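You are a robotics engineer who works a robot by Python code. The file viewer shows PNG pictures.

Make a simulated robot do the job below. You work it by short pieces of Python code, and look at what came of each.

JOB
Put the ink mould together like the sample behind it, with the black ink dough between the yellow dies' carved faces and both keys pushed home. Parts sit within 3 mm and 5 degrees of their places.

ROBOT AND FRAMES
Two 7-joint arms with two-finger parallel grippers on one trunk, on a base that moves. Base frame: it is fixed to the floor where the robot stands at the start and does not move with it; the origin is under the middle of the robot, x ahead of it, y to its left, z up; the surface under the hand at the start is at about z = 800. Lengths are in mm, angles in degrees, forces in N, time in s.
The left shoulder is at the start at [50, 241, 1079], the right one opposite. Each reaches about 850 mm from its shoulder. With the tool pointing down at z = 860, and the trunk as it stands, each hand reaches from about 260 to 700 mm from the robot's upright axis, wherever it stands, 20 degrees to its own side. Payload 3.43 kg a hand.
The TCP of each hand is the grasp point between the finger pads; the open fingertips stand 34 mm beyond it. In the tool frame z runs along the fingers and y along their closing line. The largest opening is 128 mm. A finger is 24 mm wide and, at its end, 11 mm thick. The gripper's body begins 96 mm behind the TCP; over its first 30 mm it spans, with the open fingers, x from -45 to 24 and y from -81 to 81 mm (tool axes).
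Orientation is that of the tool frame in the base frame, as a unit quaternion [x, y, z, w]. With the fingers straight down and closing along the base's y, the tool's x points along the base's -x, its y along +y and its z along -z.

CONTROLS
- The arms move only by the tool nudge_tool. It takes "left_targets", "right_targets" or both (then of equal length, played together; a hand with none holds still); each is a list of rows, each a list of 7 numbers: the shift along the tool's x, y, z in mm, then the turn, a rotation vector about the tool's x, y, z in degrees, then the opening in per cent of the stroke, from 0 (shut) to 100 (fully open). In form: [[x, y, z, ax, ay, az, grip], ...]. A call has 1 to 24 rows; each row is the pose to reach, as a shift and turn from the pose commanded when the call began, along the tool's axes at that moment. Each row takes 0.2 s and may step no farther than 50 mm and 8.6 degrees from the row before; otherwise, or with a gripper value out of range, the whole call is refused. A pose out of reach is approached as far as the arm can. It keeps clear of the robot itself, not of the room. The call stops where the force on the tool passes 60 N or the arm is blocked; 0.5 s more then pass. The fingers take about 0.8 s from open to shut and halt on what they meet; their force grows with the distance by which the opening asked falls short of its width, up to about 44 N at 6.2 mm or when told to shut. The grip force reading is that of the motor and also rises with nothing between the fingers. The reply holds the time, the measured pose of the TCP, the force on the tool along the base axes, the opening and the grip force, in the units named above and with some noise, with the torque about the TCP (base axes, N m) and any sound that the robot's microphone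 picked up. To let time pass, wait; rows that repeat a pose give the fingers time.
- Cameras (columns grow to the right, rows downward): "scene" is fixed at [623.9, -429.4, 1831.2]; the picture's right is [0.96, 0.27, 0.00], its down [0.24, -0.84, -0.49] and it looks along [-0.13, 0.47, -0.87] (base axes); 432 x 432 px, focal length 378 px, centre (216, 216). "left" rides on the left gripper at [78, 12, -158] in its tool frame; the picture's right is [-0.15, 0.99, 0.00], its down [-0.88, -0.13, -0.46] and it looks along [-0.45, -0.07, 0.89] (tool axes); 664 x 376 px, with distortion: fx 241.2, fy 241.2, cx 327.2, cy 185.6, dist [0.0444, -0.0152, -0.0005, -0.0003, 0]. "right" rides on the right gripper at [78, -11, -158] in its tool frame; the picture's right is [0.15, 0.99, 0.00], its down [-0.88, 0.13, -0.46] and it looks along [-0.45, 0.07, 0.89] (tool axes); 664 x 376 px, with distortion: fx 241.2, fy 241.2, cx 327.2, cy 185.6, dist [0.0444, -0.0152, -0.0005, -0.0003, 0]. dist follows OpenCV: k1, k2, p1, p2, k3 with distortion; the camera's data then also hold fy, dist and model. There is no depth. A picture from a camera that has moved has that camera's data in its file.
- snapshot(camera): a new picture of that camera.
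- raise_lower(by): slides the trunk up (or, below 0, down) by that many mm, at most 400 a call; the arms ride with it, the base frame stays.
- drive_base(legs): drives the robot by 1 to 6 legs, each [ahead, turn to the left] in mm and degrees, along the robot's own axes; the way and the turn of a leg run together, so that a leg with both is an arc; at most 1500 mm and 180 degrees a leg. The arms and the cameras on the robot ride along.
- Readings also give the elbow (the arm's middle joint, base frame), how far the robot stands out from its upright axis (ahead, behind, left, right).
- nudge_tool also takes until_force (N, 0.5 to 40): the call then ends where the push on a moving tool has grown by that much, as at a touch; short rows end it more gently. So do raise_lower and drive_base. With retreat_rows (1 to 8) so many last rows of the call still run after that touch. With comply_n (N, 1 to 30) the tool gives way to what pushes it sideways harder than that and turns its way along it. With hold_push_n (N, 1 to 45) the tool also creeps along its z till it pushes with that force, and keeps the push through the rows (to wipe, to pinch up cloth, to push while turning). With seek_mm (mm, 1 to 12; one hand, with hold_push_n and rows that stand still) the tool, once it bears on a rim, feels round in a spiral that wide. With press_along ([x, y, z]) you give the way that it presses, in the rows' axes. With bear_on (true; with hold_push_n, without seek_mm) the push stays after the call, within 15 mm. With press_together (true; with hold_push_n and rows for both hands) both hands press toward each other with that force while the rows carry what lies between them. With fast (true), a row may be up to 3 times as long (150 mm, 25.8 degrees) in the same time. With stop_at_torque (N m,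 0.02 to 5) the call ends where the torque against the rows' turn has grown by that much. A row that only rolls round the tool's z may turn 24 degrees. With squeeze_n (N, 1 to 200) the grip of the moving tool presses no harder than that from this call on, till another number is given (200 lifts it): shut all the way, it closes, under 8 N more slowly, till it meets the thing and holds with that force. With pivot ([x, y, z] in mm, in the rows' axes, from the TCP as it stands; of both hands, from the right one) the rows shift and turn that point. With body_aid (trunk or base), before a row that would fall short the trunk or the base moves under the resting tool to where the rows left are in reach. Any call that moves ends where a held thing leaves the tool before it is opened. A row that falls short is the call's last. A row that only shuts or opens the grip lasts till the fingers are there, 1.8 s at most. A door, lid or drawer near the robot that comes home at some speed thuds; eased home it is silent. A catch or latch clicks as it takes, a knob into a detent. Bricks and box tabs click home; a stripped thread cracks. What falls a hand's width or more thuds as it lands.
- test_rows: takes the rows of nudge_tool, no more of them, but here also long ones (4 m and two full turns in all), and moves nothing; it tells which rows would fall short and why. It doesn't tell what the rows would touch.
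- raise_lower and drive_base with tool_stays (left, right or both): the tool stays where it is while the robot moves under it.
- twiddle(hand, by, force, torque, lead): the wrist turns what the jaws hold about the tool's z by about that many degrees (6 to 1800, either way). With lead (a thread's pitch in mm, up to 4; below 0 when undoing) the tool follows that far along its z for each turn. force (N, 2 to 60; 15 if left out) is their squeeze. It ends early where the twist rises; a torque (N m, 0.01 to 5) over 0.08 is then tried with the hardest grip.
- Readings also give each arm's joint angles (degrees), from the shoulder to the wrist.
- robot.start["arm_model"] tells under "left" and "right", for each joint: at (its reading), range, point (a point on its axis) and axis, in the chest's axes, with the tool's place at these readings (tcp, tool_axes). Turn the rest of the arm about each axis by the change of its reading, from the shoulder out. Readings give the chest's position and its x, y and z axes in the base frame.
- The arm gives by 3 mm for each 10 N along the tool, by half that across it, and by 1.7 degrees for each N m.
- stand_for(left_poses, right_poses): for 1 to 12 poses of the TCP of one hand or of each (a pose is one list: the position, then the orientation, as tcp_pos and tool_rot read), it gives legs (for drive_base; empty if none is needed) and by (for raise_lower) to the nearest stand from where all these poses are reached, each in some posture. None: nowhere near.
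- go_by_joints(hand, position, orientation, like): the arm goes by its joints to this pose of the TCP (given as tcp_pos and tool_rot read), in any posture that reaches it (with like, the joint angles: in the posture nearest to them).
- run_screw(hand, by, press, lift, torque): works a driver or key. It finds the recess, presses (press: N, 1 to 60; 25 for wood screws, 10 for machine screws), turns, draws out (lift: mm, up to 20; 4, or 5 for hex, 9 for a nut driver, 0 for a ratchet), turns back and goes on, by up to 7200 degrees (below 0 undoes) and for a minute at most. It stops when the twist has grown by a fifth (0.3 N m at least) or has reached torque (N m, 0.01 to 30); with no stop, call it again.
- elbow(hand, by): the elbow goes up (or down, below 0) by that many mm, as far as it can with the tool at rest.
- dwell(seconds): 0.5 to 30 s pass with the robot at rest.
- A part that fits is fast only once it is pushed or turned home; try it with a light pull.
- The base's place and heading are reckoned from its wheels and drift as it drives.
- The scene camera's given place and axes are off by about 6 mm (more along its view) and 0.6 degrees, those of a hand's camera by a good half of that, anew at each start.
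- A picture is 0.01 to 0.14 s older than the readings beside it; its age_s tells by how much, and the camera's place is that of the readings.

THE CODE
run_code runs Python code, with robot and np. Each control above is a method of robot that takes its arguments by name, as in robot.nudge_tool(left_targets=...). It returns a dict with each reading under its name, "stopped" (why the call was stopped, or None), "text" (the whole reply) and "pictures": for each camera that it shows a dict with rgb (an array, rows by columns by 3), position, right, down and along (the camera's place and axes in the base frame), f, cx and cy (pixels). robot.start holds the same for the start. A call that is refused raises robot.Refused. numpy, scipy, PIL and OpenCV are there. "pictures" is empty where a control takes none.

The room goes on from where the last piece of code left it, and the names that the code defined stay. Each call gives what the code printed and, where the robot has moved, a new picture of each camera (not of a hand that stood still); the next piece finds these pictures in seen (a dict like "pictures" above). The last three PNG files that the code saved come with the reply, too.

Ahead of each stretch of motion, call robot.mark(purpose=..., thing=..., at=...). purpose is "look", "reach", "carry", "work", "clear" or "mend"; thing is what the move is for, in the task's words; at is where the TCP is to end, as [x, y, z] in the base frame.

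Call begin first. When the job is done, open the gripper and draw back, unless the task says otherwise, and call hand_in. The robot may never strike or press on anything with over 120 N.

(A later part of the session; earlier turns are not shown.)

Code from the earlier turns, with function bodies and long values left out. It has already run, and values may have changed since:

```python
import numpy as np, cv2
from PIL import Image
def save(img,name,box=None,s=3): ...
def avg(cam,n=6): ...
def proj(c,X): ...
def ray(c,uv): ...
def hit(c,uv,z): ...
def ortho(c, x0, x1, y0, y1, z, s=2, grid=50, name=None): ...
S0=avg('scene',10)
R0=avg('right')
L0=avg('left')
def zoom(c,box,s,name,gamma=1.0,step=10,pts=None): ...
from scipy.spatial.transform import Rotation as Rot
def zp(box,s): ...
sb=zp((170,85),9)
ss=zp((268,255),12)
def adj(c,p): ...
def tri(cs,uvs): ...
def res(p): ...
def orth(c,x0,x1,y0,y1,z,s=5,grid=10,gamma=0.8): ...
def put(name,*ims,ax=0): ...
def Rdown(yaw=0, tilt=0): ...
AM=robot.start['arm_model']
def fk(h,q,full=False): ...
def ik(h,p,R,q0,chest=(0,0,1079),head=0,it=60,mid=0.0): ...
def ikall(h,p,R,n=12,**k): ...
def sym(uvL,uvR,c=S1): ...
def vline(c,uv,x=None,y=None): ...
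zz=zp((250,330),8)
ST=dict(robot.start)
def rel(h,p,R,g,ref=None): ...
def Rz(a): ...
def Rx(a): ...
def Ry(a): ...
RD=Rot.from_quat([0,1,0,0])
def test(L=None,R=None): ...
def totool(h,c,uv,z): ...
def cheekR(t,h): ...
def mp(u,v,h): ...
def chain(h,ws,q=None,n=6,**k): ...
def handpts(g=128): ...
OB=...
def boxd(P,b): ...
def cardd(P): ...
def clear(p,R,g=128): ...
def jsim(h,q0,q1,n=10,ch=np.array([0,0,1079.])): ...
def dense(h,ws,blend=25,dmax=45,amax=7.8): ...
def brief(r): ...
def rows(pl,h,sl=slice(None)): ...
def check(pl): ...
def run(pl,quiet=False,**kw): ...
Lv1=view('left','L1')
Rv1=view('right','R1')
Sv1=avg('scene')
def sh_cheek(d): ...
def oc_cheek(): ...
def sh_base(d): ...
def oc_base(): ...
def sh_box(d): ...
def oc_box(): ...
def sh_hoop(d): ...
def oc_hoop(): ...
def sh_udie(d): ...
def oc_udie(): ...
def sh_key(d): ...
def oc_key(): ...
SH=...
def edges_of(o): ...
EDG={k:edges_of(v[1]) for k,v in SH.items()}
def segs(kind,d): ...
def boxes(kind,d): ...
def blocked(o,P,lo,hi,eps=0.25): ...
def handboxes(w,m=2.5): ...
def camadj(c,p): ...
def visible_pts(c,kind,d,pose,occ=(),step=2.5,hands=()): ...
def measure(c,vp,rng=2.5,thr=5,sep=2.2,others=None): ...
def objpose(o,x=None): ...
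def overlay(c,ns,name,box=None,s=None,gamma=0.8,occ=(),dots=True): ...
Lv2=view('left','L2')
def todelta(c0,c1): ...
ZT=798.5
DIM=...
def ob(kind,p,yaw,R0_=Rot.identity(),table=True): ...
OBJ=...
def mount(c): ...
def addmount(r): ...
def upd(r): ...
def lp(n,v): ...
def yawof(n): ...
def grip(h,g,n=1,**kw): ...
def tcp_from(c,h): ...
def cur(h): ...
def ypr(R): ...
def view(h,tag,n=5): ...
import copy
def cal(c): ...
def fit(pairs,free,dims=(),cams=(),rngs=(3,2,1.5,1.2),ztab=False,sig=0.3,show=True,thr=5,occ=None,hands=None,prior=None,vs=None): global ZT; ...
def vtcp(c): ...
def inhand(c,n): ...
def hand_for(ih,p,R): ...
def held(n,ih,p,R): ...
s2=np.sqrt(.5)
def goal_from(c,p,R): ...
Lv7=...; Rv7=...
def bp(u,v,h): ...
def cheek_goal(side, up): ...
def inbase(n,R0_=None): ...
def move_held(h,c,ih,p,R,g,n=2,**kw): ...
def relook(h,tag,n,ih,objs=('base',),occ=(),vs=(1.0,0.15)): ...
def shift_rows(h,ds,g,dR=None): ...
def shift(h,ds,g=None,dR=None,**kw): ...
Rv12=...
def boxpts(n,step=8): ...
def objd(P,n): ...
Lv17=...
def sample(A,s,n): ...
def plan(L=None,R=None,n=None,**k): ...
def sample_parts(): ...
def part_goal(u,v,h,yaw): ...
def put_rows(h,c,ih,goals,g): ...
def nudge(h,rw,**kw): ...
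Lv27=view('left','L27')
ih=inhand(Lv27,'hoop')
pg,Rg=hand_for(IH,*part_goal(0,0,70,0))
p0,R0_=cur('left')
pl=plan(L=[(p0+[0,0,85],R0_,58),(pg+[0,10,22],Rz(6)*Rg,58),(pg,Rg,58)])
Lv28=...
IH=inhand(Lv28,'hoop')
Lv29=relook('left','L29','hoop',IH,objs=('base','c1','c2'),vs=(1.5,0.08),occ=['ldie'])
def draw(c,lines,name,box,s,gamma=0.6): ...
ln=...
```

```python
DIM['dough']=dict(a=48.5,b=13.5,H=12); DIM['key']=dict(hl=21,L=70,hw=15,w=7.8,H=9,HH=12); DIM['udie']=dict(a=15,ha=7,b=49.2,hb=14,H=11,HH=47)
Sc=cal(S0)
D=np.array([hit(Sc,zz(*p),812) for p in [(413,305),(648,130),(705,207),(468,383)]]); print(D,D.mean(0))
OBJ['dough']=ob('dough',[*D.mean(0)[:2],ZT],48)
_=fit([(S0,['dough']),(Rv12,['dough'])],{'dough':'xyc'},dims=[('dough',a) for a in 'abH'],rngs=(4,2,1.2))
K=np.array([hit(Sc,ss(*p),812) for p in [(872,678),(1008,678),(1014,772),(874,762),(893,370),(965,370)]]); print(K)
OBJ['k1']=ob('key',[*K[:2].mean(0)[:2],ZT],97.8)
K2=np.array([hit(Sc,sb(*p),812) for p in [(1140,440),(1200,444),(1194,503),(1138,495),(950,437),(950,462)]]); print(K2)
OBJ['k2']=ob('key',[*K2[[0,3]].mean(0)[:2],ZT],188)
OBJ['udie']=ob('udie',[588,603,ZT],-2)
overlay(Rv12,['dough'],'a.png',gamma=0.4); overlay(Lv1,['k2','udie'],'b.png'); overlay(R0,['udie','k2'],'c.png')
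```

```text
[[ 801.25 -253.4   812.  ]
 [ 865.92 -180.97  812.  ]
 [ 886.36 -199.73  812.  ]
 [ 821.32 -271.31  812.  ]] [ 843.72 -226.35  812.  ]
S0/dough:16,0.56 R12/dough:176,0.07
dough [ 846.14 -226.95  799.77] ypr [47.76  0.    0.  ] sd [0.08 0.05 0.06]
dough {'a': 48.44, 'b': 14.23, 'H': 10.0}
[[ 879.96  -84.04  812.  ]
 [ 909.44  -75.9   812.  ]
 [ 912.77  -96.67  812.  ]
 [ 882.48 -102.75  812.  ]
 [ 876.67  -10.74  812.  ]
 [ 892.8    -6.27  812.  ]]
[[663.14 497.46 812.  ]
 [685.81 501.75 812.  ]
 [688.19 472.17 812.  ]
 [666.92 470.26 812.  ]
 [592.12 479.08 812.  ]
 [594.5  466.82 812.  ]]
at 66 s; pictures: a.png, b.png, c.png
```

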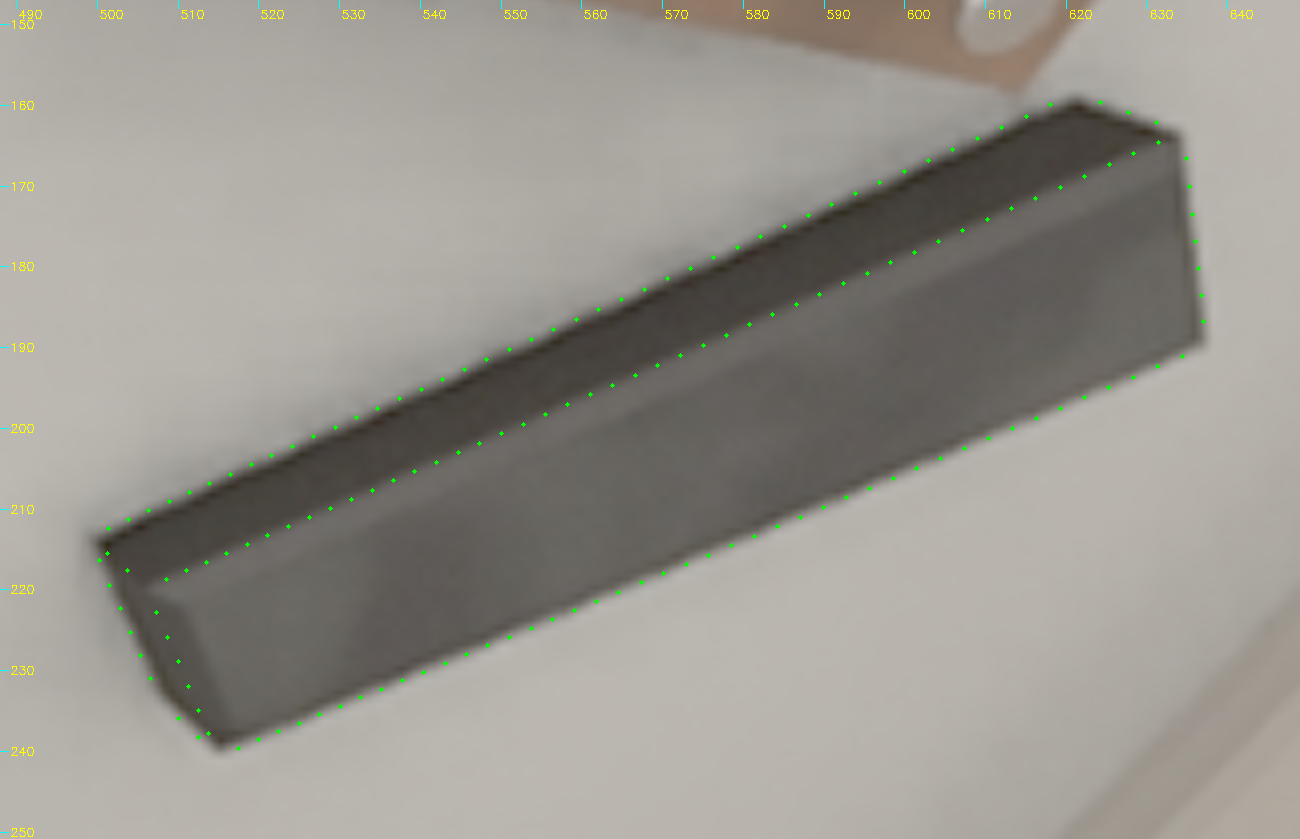

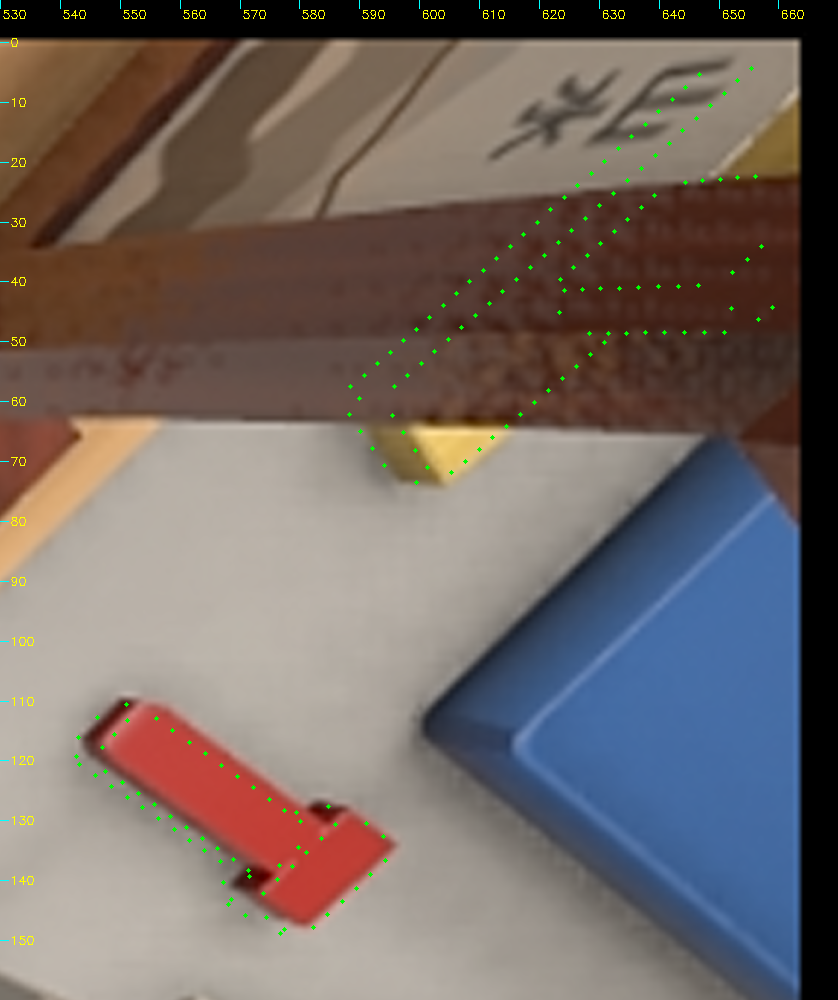

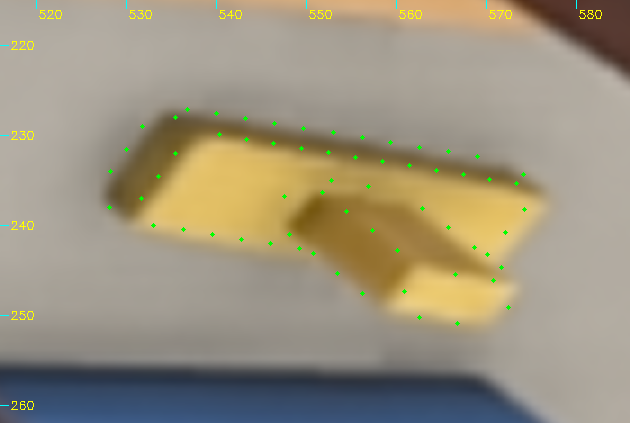

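```python
def sh_key(d): return [-d['hl'],0,d['L']],[-d['hw'],-d['w'],d['w'],d['hw']],[0,d['H']]
o_=np.zeros((2,3,1),bool); o_[0]=1;o_[1,1,0]=1
SH['key']=(sh_key,o_); EDG['key']=edges_of(o_); DIM['key']=dict(hl=21,L=70,hw=15,w=7.8,H=10)
OBJ['k2']['p'][:2]+=[1,2]
_=fit([(Lv1,['k2']),(S0,['k2','k1']),(R0,['k2'])],{'k1':'xyc','k2':'xyc'},dims=[('key',a) for a in DIM['key']],rngs=(2,1.5,1.2),prior=2)
OBJ['udie']['p'][:2]+=[1.5,1.5]
_=fit([(R0,['udie']),(S0,['udie'])],{'udie':'xyc'},dims=[('udie',a) for a in ('ha','hb','H','HH')],rngs=(1.5,1.2,1.2),prior=3)
overlay(Lv1,['k2'],'b.png'); overlay(R0,['udie'],'c.png')
def stand(a,t):
    th=np.radians(t); return (np.array([a*np.sinc(th/np.pi),a*(1-np.cos(th))/th if t else 0,1079]),t)
dg=lp('dough',[0,0,36]); k1c=lp('k1',[24.5,0,0]); ky=yawof('k1')
def keygrasp(t): 
    R=Rz(ky-90)*Ry(-t)*Rz(180)*RD; return k1c+[0,0,1.5+12*np.sin(np.radians(t))]-R.apply([0,0,34]),R
for a,t in [(150,10),(170,0),(170,5),(170,10),(175,8),(160,15)]:
    ch,hd=stand(a,t); out=[]
    for h,p,R in [('right',dg,Rz(yawof('dough')-270)*RD),('right',dg+[0,0,60],Rz(yawof('dough')-270)*RD),('right',*keygrasp(25)),('left',lp('udie',[0,0,60]),Rz(yawof('udie'))*RD),('left',lp('k2',[-10,0,36]),Rz(8)*RD),('left',lp('k2',[-10,0,200]),Rz(8)*RD)]:
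        p=np.array(p); w=Rz(-hd).apply(p-R.apply([0,0,236])-ch); out.append(round(np.linalg.norm(w-[50,241.2*(1 if h=='left' else -1),0])))
    print(a,t,ch.round(),out)
pts=np.array(AM['right']['point']); print('max reach',np.linalg.norm(pts[3]-pts[1])+np.linalg.norm(pts[5]-pts[3]))
```

```text
L1/k2:35,0.08 S0/k2:8,0.10 S0/k1:10,0.05
k1 [896.24 -75.7  799.77] ypr [98.53  0.    0.  ] sd [0.71 1.22 1.  ]
k2 [665.7  486.29 799.77] ypr [-172.1    0.     0. ] sd [0.4  0.28 0.32]
key {'hl': 21.27, 'L': 69.79, 'hw': 13.58, 'w': 8.15, 'H': 9.82}
R0/udie:71,0.15 S0/udie:13,0.10
udie [589.13 604.73 799.77] ypr [-2.7  0.   0. ] sd [0.17 0.36 0.31]
udie {'a': 15.0, 'ha': 6.25, 'b': 49.2, 'hb': 13.54, 'H': 12.35, 'HH': 44.66}
150 10 [ 149.   13. 1079.] [606, 608, 560, 554, 567, 588]
170 0 [ 170.    0. 1079.] [626, 629, 586, 518, 518, 541]
170 5 [ 170.    7. 1079.] [606, 608, 563, 526, 532, 555]
170 10 [ 169.   15. 1079.] [586, 588, 540, 537, 548, 570]
175 8 [ 174.   12. 1079.] [589, 591, 544, 529, 537, 559]
160 15 [ 158.   21. 1079.] [578, 580, 528, 559, 576, 597]
max reach 611.3747563119721
at 66 s; pictures: b.png, c.png
```

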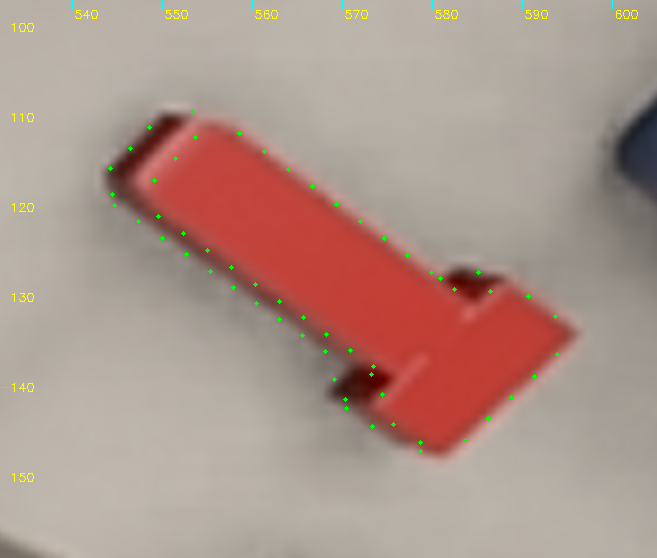

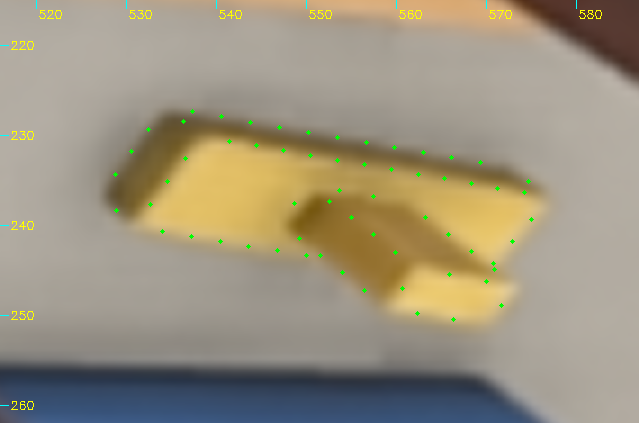

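```python
CH,HD=stand(170,10)
def asif(w):
    p=Rz(-HD).apply(np.array(w[0],float)-[CH[0],CH[1],0]); return (p,Rz(-HD)*w[1],w[2])
def testchain(L=None,R=None,f=asif):
    """long rows; keeps each rotation vector continuous with the one before"""
    kw={}
    for h,W in(('left',L),('right',R)):
        if W: kw[h+'_targets']=[rel(h,*f(w)) for w in W]
    for k,rw in kw.items():
        prev=np.zeros(3)
        for r_ in rw:
            v=np.array(r_[3:6]); n=np.linalg.norm(v)
            if n>1e-6:
                alt=v*(1-360/n)
                if np.linalg.norm(alt-prev)<np.linalg.norm(v-prev): v=alt
            r_[3:6]=[float(x) for x in v]; prev=v
    print(robot.test_rows(**kw)['text'])
Y=yawof('base'); HE=np.array([540,20,985.])
dE=np.array([0,s2,-s2]); nE=np.array([0,s2,s2])
RAe2=Rx(-45)*Rz(90)*RD; RAe1=Rx(-45)*Rz(-90)*RD; RBe=Rx(45)*Rz(180)*RD
pAe=HE+nE*31; pBe=HE-dE*(37+6)
Rd=Rz(yawof('dough')-270)*RD; Rm=Rz(Y-180)*RD
Rw=[(dg+[0,0,70],Rd,115),(dg,Rd,115),(dg+[0,0,90],Rd,97),(bp(0,0,110),Rm,97),(bp(0,0,46),Rm,97),(bp(0,0,130),Rm,97),(pBe,RBe,30),(bp(0,-55,150),Rm,10),(bp(0,-55,80),Rm,10),(bp(0,-55,150),Rm,10),(pBe,RBe,30),(bp(0,55,150),Rm,10),(bp(0,55,80),Rm,10),(bp(0,55,150),Rm,10),(keygrasp(25)[0]+[-30,0,80],keygrasp(25)[1],105),keygrasp(25)+(105,)]
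Lpark=([480,300,1020],Rz(60)*RD,60)
testchain(L=[Lpark]*len(Rw),R=Rw)
qR=chain('right',[(w[0],w[1]) for w in Rw],chest=CH,head=HD)
Re2=Rz(yawof('e2')+180)*RD; Re1=Rz(yawof('e1'))*RD; Ru=Rz(yawof('udie')+180)*RD
Lw=[Lpark,(lp('e2',[0,0,100]),Re2,60),(lp('e2',[0,0,36]),Re2,60),(lp('e2',[0,0,160]),Re2,38),(pAe,RAe2,38),([420,300,980],Rz(20)*RD,60),(lp('e1',[0,0,36]),Re1,60),(pAe,RAe1,38),([560,300,1100],Rz(60)*RD,50),([590,480,1100],Rz(130)*RD,50),(lp('udie',[0,0,58]),Ru,45),([590,480,1080],Rz(130)*RD,50),([540,200,1020],Rz(60)*RD,27),(bp(0,0,130),Rz(Y)*RD,27),(bp(0,0,82),Rz(Y)*RD,27)]
testchain(L=Lw,R=[([560,-280,1000],Rm,60)]*len(Lw))
qL=chain('left',[(w[0],w[1]) for w in Lw],chest=CH,head=HD)
```

```text
every row is in reach
right [ 846. -227.  906.] err 0.0 max 0.1 [ 98.  30. -96.  38. -84.  94.  60.] elbow [ 556. -301. 1116.] wrist [ 846. -227. 1142.]
right [ 846. -227.  836.] err 0.1 max 0.1 [ 91.  31. -96.  41. -85.  87.  61.] elbow [ 557. -307. 1084.] wrist [ 846. -227. 1072.]
right [ 846. -227.  926.] err 0.0 max 0.2 [100.  29. -96.  36. -84.  97.  60.] elbow [ 556. -297. 1126.] wrist [ 846. -227. 1162.]
right [465. -60. 927.] err 0.0 max 0.2 [107.  40. -87. 135. -71.  91. 103.] elbow [ 527. -354. 1153.] wrist [ 465.  -60. 1163.]
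right [465. -60. 863.] err 0.0 max 0.0 [100.  40. -94. 138. -84.  86. 105.] elbow [ 536. -352. 1120.] wrist [ 465.  -60. 1099.]
right [465. -60. 947.] err 0.0 max 0.0 [109.  40. -85. 134. -67.  92. 103.] elbow [ 524. -354. 1163.] wrist [ 465.  -60. 1183.]
right [ 540.  -10. 1015.] err 0.0 max 0.0 [ 94.  64. -72. 129. -64.  62.  76.] elbow [ 457. -453. 1097.] wrist [ 540. -177. 1182.]
right [ 467. -115.  967.] err 0.0 max 0.0 [109.  52. -80. 137. -63.  98.  96.] elbow [ 490. -410. 1151.] wrist [ 467. -115. 1203.]
right [ 467. -115.  897.] err 0.0 max 0.0 [101.  54. -87. 142. -77.  92.  97.] elbow [ 495. -414. 1118.] wrist [ 467. -115. 1133.]
right [ 467. -115.  967.] err 0.0 max 0.0 [109.  52. -80. 137. -63.  98.  96.] elbow [ 490. -410. 1151.] wrist [ 467. -115. 1203.]
right [ 540.  -10. 1015.] err 0.0 max 0.0 [ 94.  64. -72. 129. -64.  62.  76.] elbow [ 458. -453. 1096.] wrist [ 540. -177. 1182.]
right [463.  -5. 967.] err 0.0 max 0.0 [112.  28. -84. 125. -65.  92. 106.] elbow [ 541. -295. 1185.] wrist [ 463.   -5. 1203.]
right [463.  -5. 897.] err 0.0 max 0.0 [105.  28. -92. 130. -77.  86. 109.] elbow [ 552. -292. 1151.] wrist [ 463.   -5. 1133.]
right [463.  -5. 967.] err 0.0 max 0.0 [112.  28. -84. 125. -65.  92. 106.] elbow [ 541. -295. 1185.] wrist [ 463.   -5. 1203.]
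right [848. -54. 917.] err 0.1 max 0.1 [  98.   29.  -94.   73. -101.   75.   47.] elbow [ 557. -298. 1118.] wrist [ 750.  -68. 1131.]
right [878. -54. 837.] err 0.0 max 0.0 [  90.   25.  -96.   63. -104.   66.   44.] elbow [ 565. -276. 1078.] wrist [ 780.  -68. 1051.]
every row is in reach
left [ 480.  300. 1020.] err 0.0 max 0.0 [ 115.   55.  -84.  117.  116. -106.  117.] elbow [ 308.  529. 1164.] wrist [ 480.  300. 1256.]
left [518. 390. 900.] err 0.0 max 0.0 [104.  66. -96. 113.  98. -94. 142.] elbow [ 269.  556. 1112.] wrist [ 518.  390. 1136.]
left [518. 390. 836.] err 0.2 max 0.2 [  97.   66. -100.  114.   91.  -86.  142.] elbow [ 270.  557. 1094.] wrist [ 518.  390. 1072.]
left [518. 390. 960.] err 0.0 max 0.0 [ 110.   64.  -92.  110.  104. -102.  142.] elbow [ 274.  551. 1131.] wrist [ 519.  390. 1196.]
left [ 540.   42. 1007.] err 0.0 max 0.0 [ 98.  36. -81. 111. 120. -59. 152.] elbow [ 403.  470. 1118.] wrist [ 540.  209. 1174.]
left [420. 300. 980.] err 0.1 max 0.1 [ 105.   63.  -74.  133.  115. -106.   84.] elbow [ 280.  550. 1125.] wrist [ 420.  300. 1216.]
left [387. 366. 836.] err 0.0 max 0.0 [ 83.  85. -84. 142.  88. -89.  11.] elbow [ 167.  571. 1075.] wrist [ 387.  366. 1072.]
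left [ 540.   42. 1007.] err 0.1 max 0.1 [ 87.  34. -69. 111. 112. -67. -23.] elbow [ 413.  462. 1074.] wrist [ 540.  209. 1174.]
left [ 560.  300. 1100.] err 0.0 max 0.1 [ 124.   40.  -90.   89.  117. -112.  104.] elbow [ 349.  479. 1217.] wrist [ 560.  300. 1336.]
left [ 590.  480. 1100.] err 0.0 max 0.0 [ 127.   47. -102.   66.  107. -114.  139.] elbow [ 318.  505. 1210.] wrist [ 590.  480. 1336.]
left [589. 605. 858.] err 0.0 max 0.0 [ 105.   60. -112.   64.  101.  -85.  170.] elbow [ 295.  546. 1116.] wrist [ 589.  605. 1094.]
left [ 590.  480. 1080.] err 0.0 max 0.0 [ 125.   49. -103.   69.  106. -112.  140.] elbow [ 314.  511. 1201.] wrist [ 590.  480. 1316.]
left [ 540.  200. 1020.] err 0.0 max 0.0 [118.  33. -92. 104. 116. -98. 122.] elbow [ 384.  453. 1207.] wrist [ 540.  200. 1256.]
left [465. -60. 947.] err 0.0 max 0.0 [111.  -9. -87.  94. 110. -88.  96.] elbow [ 467.  240. 1187.] wrist [ 465.  -60. 1183.]
left [465. -60. 899.] err 0.1 max 0.1 [107. -10. -92.  97. 106. -83.  98.] elbow [ 474.  239. 1166.] wrist [ 465.  -60. 1135.]
at 66 s; pictures: scene
```

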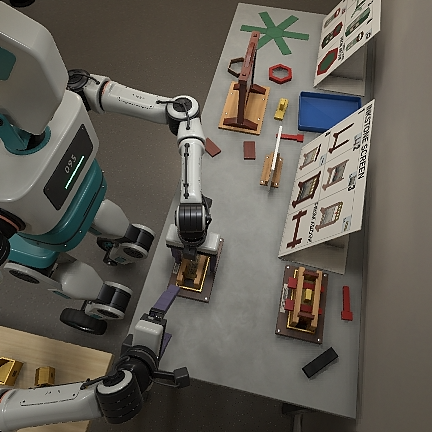

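```python
OB['screen']=([451,450,800],[475,700,1036]); OB['panel']=([603,237,800],[613,412,926])
def wire(b,R=None,c=None):
    lo,hi=np.array(b[0],float),np.array(b[1],float); L=[]
    for ax in range(3):
        for i in(0,1):
            for j in(0,1):
                a=lo.copy();o=[k for k in range(3) if k!=ax]; a[o[0]]=(lo,hi)[i][o[0]];a[o[1]]=(lo,hi)[j][o[1]]; e=a.copy();e[ax]=hi[ax]; L.append(np.linspace(a,e,12))
    return L
zoom(L0,(340,150,664,260),4.5,'a.png',0.6)
zoom(Rv1,(330,70,530,210),7,'b.png',0.6)
zoom(S0,(225,20,300,185),7,'c.png',0.6)
```

```text
at 66 s; pictures: a.png, b.png, c.png
```

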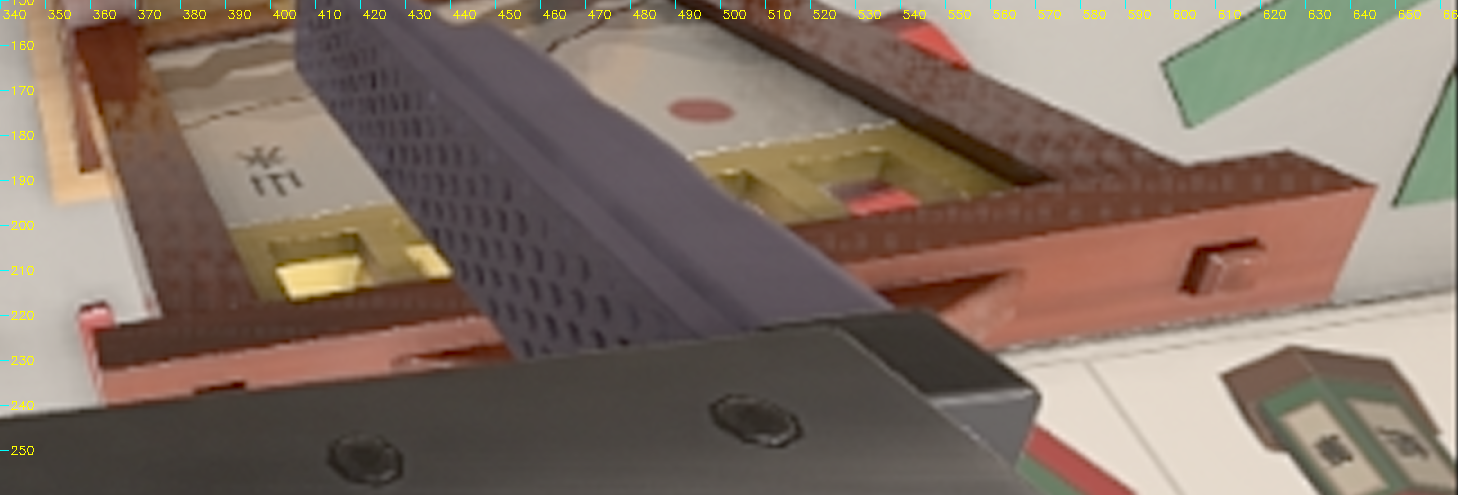

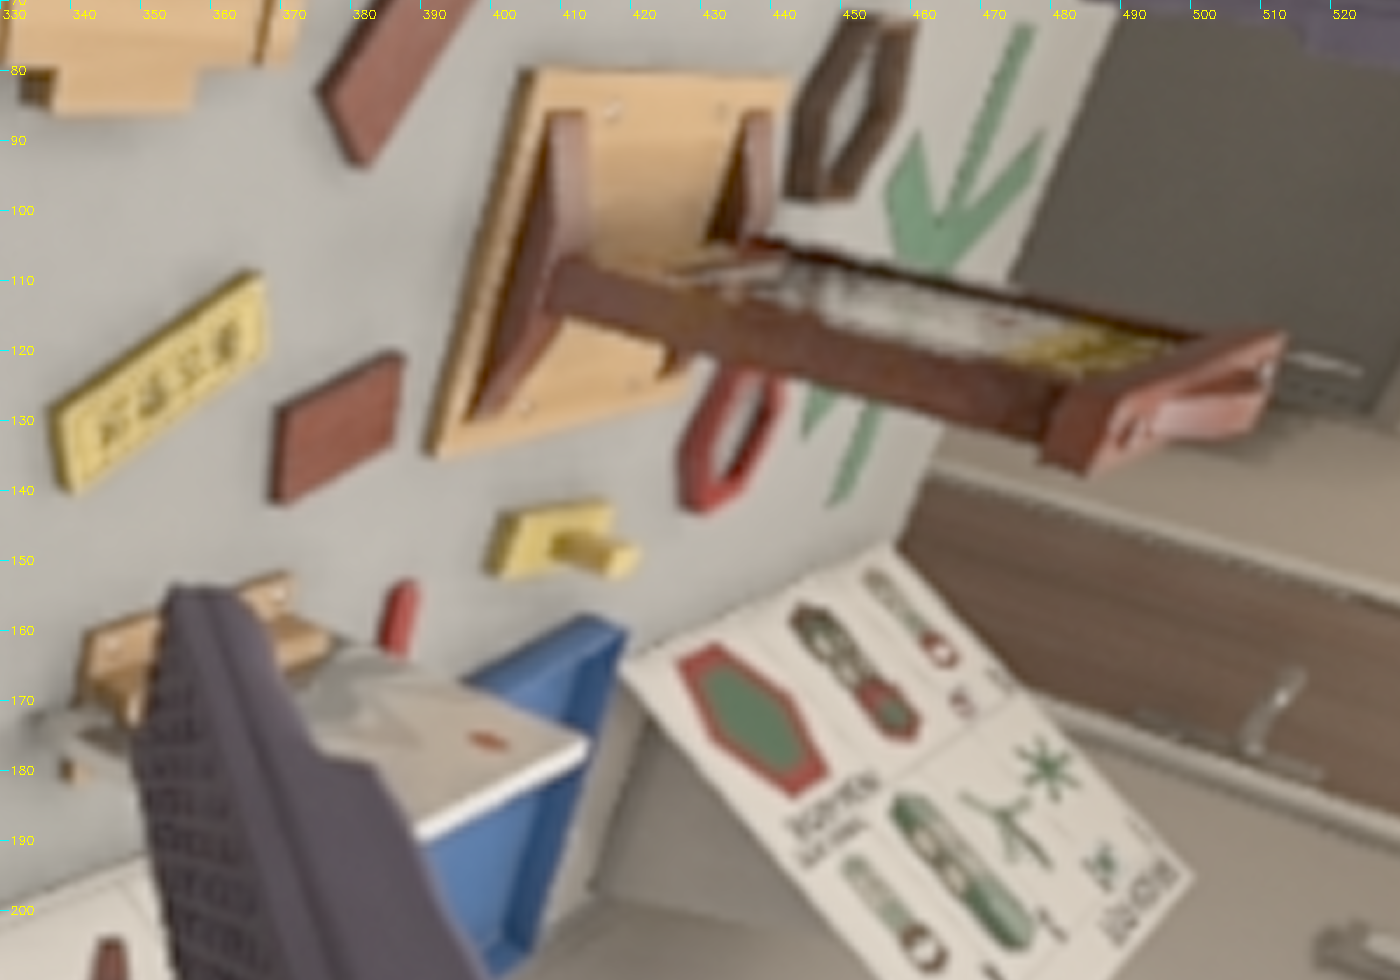

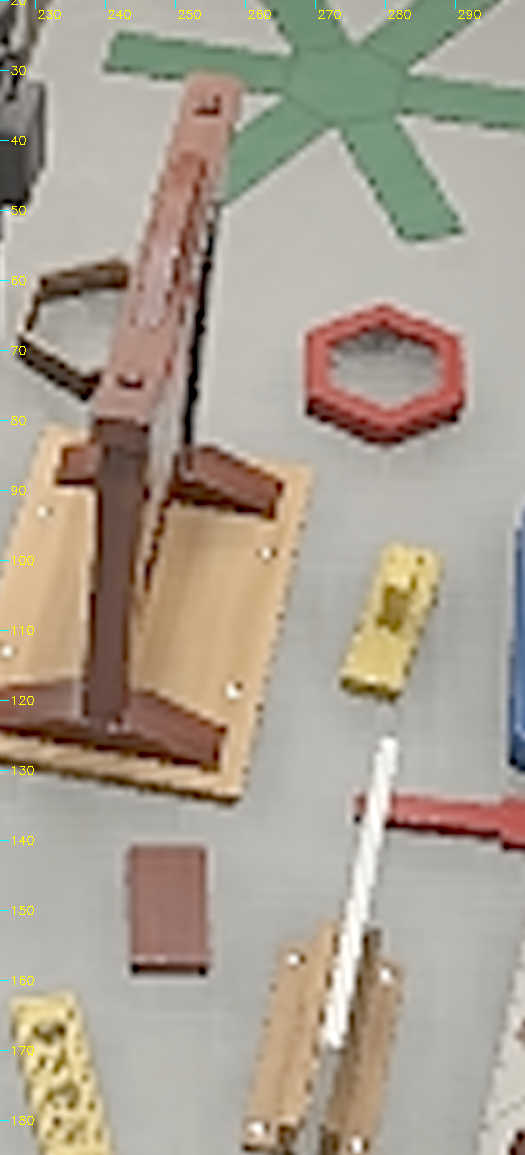

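```python
A_=zp((340,150),4.5);B_=zp((330,70),7);C_=zp((225,20),7)
cL0,cR1,cS,cL1,cR0=cal(L0),cal(Rv1),cal(S0),cal(Lv1),cal(R0)
print('beam near-right',tri([cL0,cR1,cS],[A_(102,371),B_(1106,398),C_(92,414)]))
print('beam far-right',tri([cR1,cS],[B_(1087,476),C_(148,421)]))
print('beam near-left',tri([cL0,cR1,cS],[A_(1375,186),B_(1286,333),C_(188,72)]))
print('crest',[vline(cR1,B_(*p),x=457) for p in [(1235,432),(1265,400),(1180,425)]])
print('panel top left',tri([cR1,cS],[B_(588,745),C_(389,738)]))
zt_=tri([cR1,cS],[B_(588,745),C_(389,738)])[2]; print('panel top right',hit(cS,C_(334,1048),zt_))
T_=zp((526,-6.5),6)
print('tray rim corner',tri([cL1,cS],[(616,117),sb(1160,360)]),'foot',hit(cL1,(600.5,114),ZT),hit(cL1,(648,66),ZT),hit(cL1,(660,163),ZT))
print('rim',[hit(cL1,p,835) for p in [(616,117),(658,76),(663,158)]])
zoom(Rv7,(520,0,664,300),4,'a.png',0.7,step=20)
print(Lv7['tcp'],ST['left_elbow'])
```

```text
beam near-right [ 450.97  462.41 1027.65]
beam far-right [ 474.43  462.56 1030.57]
beam near-left [ 439.46  694.35 1031.87]
crest [array([ 457.  ,  503.22, 1055.8 ]), array([ 457.  ,  611.27, 1045.98]), array([ 457.  ,  487.55, 1043.44])]
panel top left [603.86 411.92 928.1 ]
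panel top right [613.37 239.02 928.1 ]
tray rim corner [663.4  525.57 827.34] foot [667.55 527.57 799.77] [654.9  606.19 799.77] [840.23 549.12 799.77]
rim [array([655.63, 521.9 , 835.  ]), array([646.05, 585.33, 835.  ]), array([785.01, 536.83, 835.  ])]
[496.51  40.3  980.88] [360.1, 224.7, 1090.1]
at 66 s; pictures: a.png
```

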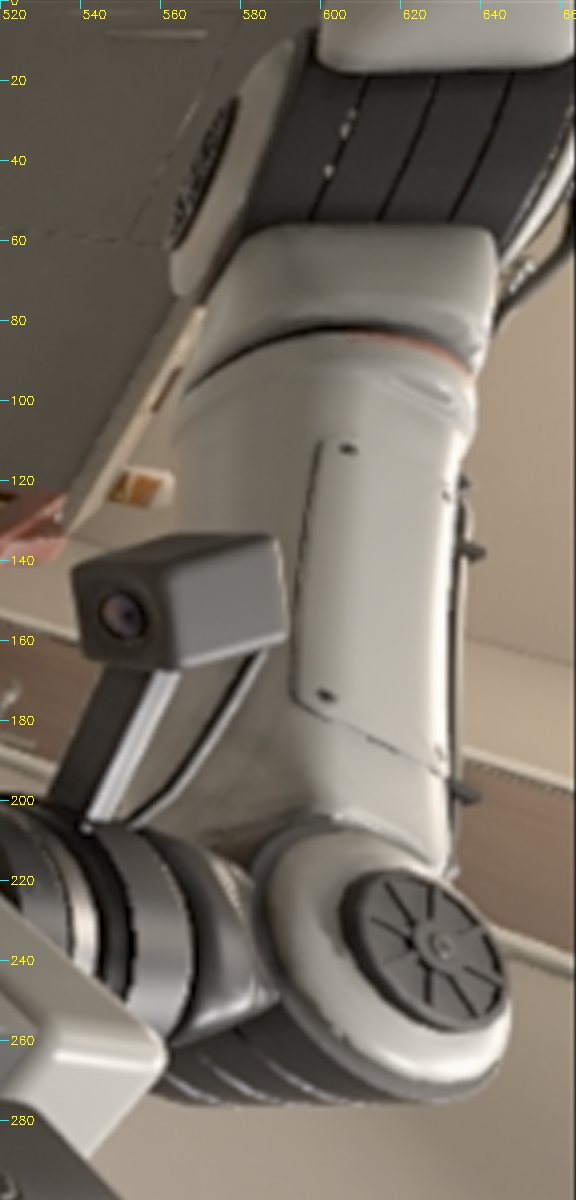

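```python
OB['screen']=([445,460,800],[476,697,1033]); OB['crest']=([445,505,1030],[468,650,1058]); OB['panel']=([602,237,800],[616,414,930]); OB['tray']=([648,524,800],[900,690,829])
def armclear(h,q,chest,head):
    p,R,pts,axs=fk(h,q,True); Rc=Rz(head); pts=Rc.apply(pts)+chest; axs=Rc.apply(axs); p=Rc.apply(p)+chest
    a5=(pts[5]-pts[4])/np.linalg.norm(pts[5]-pts[4])
    caps=[(pts[1],pts[3],55),(pts[3],pts[4],55),(pts[4],pts[5],46),(pts[5]-axs[5]*20,pts[5]+axs[5]*20,48),(pts[5],pts[5]+(p-pts[5])*0.4,42)]
    d={}
    for k,b in OB.items(): d[k]=min(boxd(np.linspace(a,e,15),b)-r for a,e,r in caps)
    d['card']=min(cardd(np.linspace(a,e,15))-r for a,e,r in caps)
    k=min(d,key=d.get); return k,round(d[k])
def simarm(h,W,q=None,chest=None,head=None,show=False):
    chest=np.array(ST['chest position'] if chest is None else chest,float)
    if head is None: a=np.array(ST['chest axes'])[0]; head=np.degrees(np.arctan2(a[1],a[0]))
    q=np.array(ST[h+'_joint angles'] if q is None else q,float); out=[]
    for w in W:
        q,e,pts=ik(h,w[0],w[1],q,chest=chest,head=head); out.append((armclear(h,q,chest,head),round(e)))
        if show: print(np.round(w[0]),np.round(q),np.round(pts[3]),out[-1])
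    print(h,'arm nearest',min((o[0] for o in out),key=lambda a:a[1]),'ik error',max(o[1] for o in out),'end q',np.round(q),'elbow',np.round(pts[3])); return q
p0,R0_=cur('left')
parkL=(np.array([330,200,1010.]),Rz(5)*RD,60)
parkR=asif(([805,-238,935],Rd,116)); print(parkR[0],ypr(parkR[1]))
plL=plan(L=[(p0+[0,0,92],R0_,88),parkL],blend=20)['left']; plR=plan(R=[parkR],n=len(plL))['right']
pl={'left':plL,'right':plR}
print([ (round(objd(w[1].apply(handpts(w[2]))+w[0],'c1')),round(objd(w[1].apply(handpts(w[2]))+w[0],'c2'))) for w in plL])
q=simarm('left',plL); qr=simarm('right',plR)
print('after drive',armclear('left',q,CH,HD),armclear('right',qr,CH,HD),clear(Rz(HD).apply(parkL[0])+[CH[0],CH[1],0],Rz(HD)*parkL[1]),clear(np.array([805,-238,935]),Rd))
ok=check(pl)
```

```text
[ 582.3  -359.37  935.  ] [127.76   0.     0.  ]
[(13, 14), (19, 20), (43, 38), (51, 43), (55, 48), (60, 57), (73, 77), (81, 101), (94, 126), (109, 140), (125, 155), (144, 171), (165, 190), (183, 206), (193, 216), (196, 219)]
left arm nearest ('screen', 141) ik error 0 end q [ 113.   52.  -81.  123.  117. -104.   80.] elbow [ 239.  475. 1165.]
right arm nearest ('sample', 261) ik error 0 end q [101.  41. -94.  58. -84.  97.  70.] elbow [ 293. -429. 1130.]
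after drive ('crest', 99) ('wall', 83) ('screen', 108, 976) ('sample', 23, 901)
left 16 rows; nearest ('card', 190) lowest 847
right 16 rows; nearest ('sample', 169) lowest 901
every row is in reach
at 66 s; pictures: scene
```

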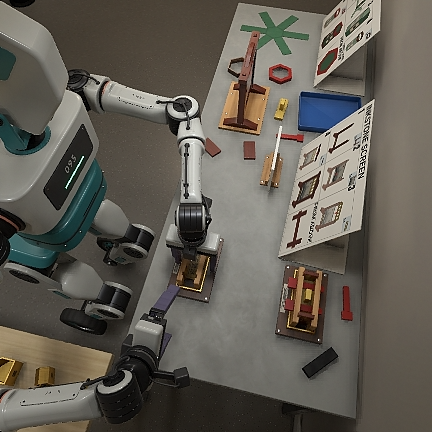

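```python
parkR=asif(([805,-243,950],Rd,116)); pl['right']=plan(R=[parkR],n=len(plL))['right']
robot.mark(purpose='reach',thing='black ink dough',at=[805,-243,950])
r=run(pl)
if not r['stopped']:
    r=upd(robot.drive_base(legs=[[170,10]])); brief(r); print(r['robot x, y, heading'],r['chest axes'])
```

```text
t 69.7 stopped: None
  left [329.6, 199.2, 1009.6] ypr [4.93 0.   0.  ] F [0.0, 0.7, -0.8] M [-0.02, -0.02, 0.0] w 60.6 gf 0.1 q [ 112.   52.  -81.  123.  117. -104.   80.]
  right [581.5, -363.9, 950.2] ypr [127.95   0.15   0.05] F [0.1, 0.3, 0.0] M [-0.01, 0.03, 0.02] w 115.4 gf 0.0 q [102.  41. -93.  57. -85. 100.  69.]
  ["left joints allow a turn about the tool's z of: [250.0, -100.0]", "right joints allow a turn about the tool's z of: [100.0, -240.0]", 'chest position: [-0.8, 0.4, 1082.1]']
t 71.6 stopped: None
  left [459.1, 268.3, 1009.8] ypr [14.59 -0.11 -0.01] F [-0.6, 0.0, -0.5] M [-0.02, -0.01, -0.02] w 60.6 gf 0.1 q [ 112.   52.  -81.  123.  117. -104.   80.]
  right [804.4, -243.2, 951.0] ypr [137.8    0.21  -0.08] F [-0.3, 0.3, 0.0] M [-0.02, 0.0, 0.01] w 115.4 gf 0.0 q [102.  41. -93.  57. -85. 100.  69.]
  ['chest position: [168.7, 15.4, 1081.1]']
[167.3, 14.4, 10.3] [[0.9851, 0.1719, 0.0002], [-0.1719, 0.9851, 0.0], [-0.0002, 0.0, 1.0]]
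at 72 s; pictures: scene, right, left
```

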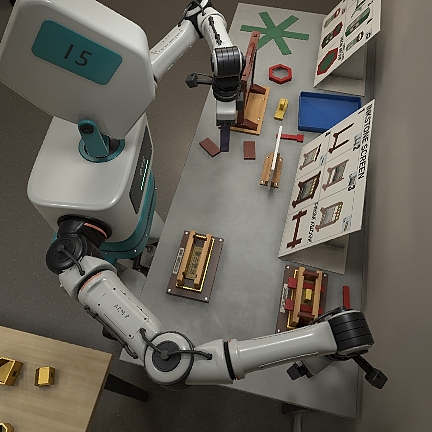

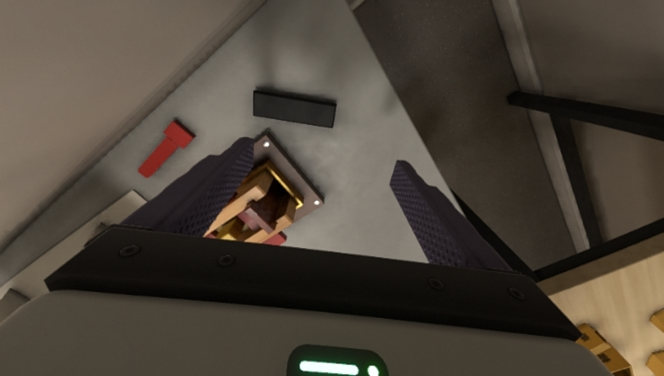

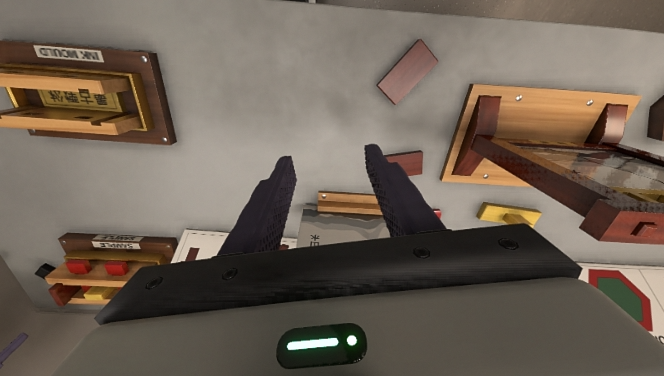

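```python
Lv30=view('left','L30'); Rv30=view('right','R30')
_=fit([(Lv30,['base','c1','c2','hoop','e1','e2','udie'])],{},vs=(4,0.4),rngs=(5,3,2,1.2),occ=['ldie'])
_=fit([(Rv30,['sbase','sc1','sc2','shoop','dough','k1'])],{},vs=(4,0.4),rngs=(5,3,2,1.2))
overlay(Lv30,['base','c1','c2','hoop','e1','e2','udie'],'a.png'); overlay(Rv30,['sbase','sc1','sc2','shoop','dough','k1'],'b.png',gamma=0.6)
```

```text
L30/base:129,0.15 L30/c1:58,0.19 L30/c2:101,0.18 L30/hoop:58,0.08 L30/e1:34,0.13 L30/e2:28,0.12 L30/udie:73,0.12
  L30 tcp shift [-1.22  1.34 -0.28] turn [-0.17 -0.29 -0.02]
R30/sbase:97,0.07 R30/sc1:41,0.18 R30/sc2:27,0.22 R30/shoop:45,0.15 R30/dough:23,0.41 R30/k1:45,0.20
  R30 tcp shift [ 1.1   0.22 -0.81] turn [0.48 0.17 0.18]
at 72 s; pictures: a.png, b.png
```

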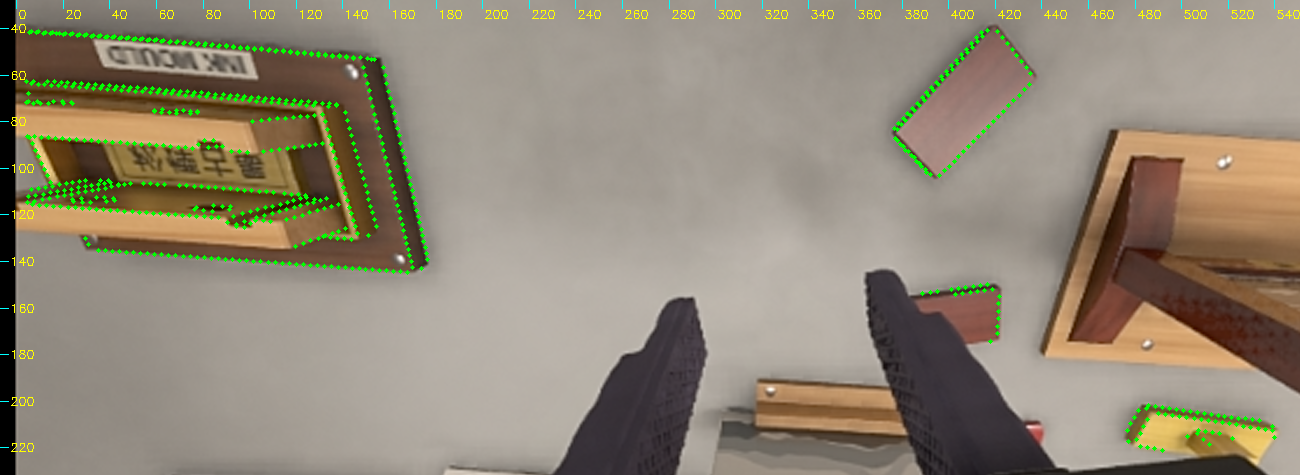

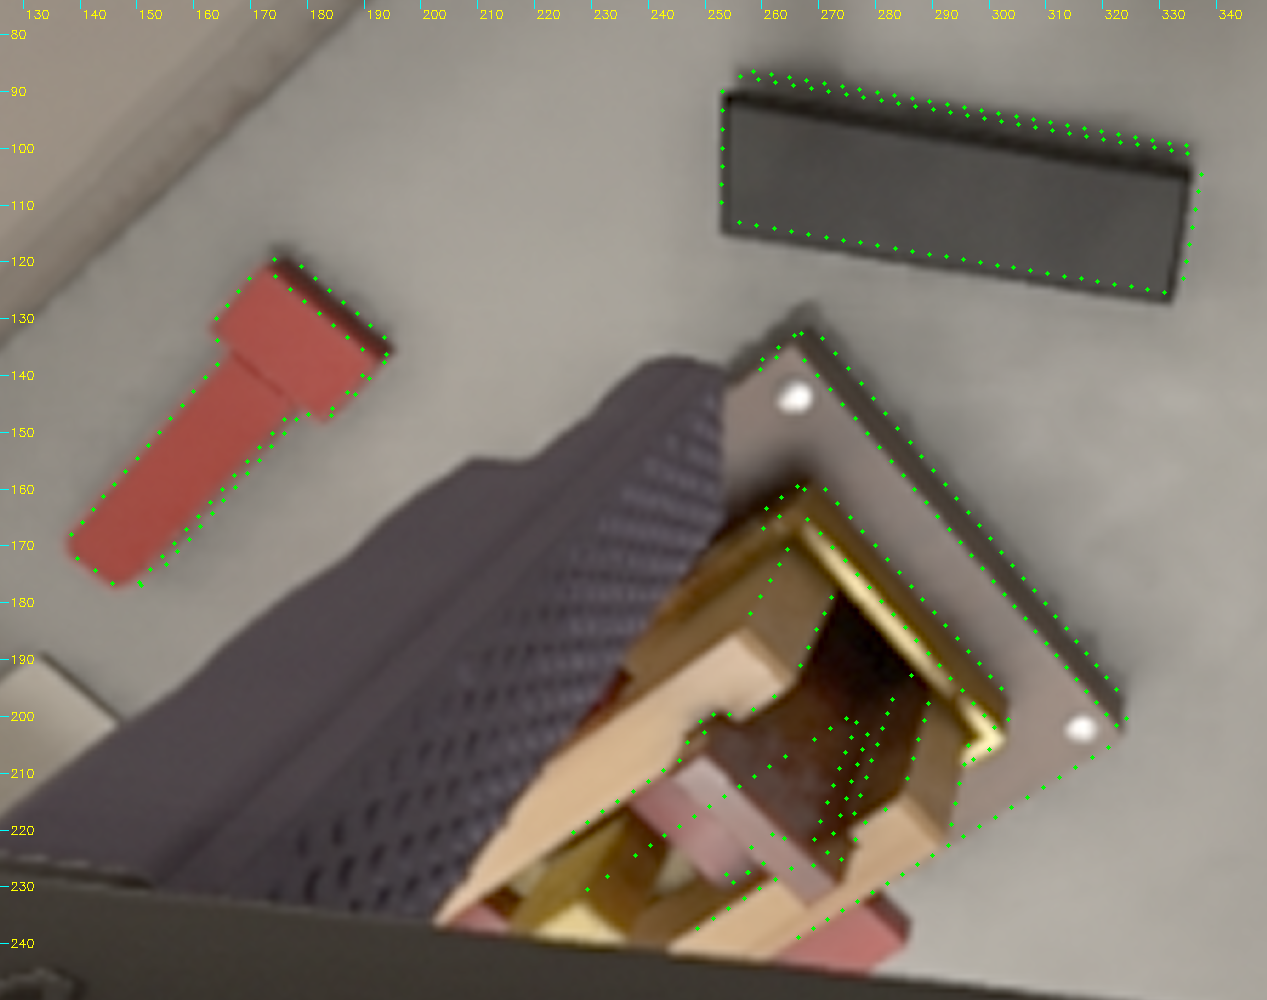

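```python
DIM['dough'].update(H=15,b=14,a=48.3); OBJ['dough']['p'][:2]+=[-2.5,1.5]
for n in('sc1','sc2','shoop'): pass
_=fit([(S0,['dough','sbase']),(Rv12,['dough','sbase']),(Rv30,['dough','sbase'])],{'dough':'xyc'},dims=[('dough',a) for a in 'abH'],rngs=(4,2.5,1.5,1.2),occ=['sc1','sc2','shoop'])
overlay(Rv30,['dough'],'a.png',gamma=0.4); overlay(Rv12,['dough'],'b.png',gamma=0.4)
put('c.png',zoom(Rv12,(560,0,664,60),9,'c.png',0.6),zoom(Lv17,(575,95,664,215),7,'c.png',0.6))
```

```text
S0/dough:16,0.57 S0/sbase:44,0.12 R12/dough:178,0.06 R12/sbase:18,0.70 R30/dough:23,0.31 R30/sbase:97,0.08
dough [ 846.46 -226.61  799.77] ypr [47.74  0.    0.  ] sd [0.08 0.06 0.06]
dough {'a': 48.06, 'b': 14.24, 'H': 9.99}
at 72 s; pictures: a.png, b.png, c.png
```

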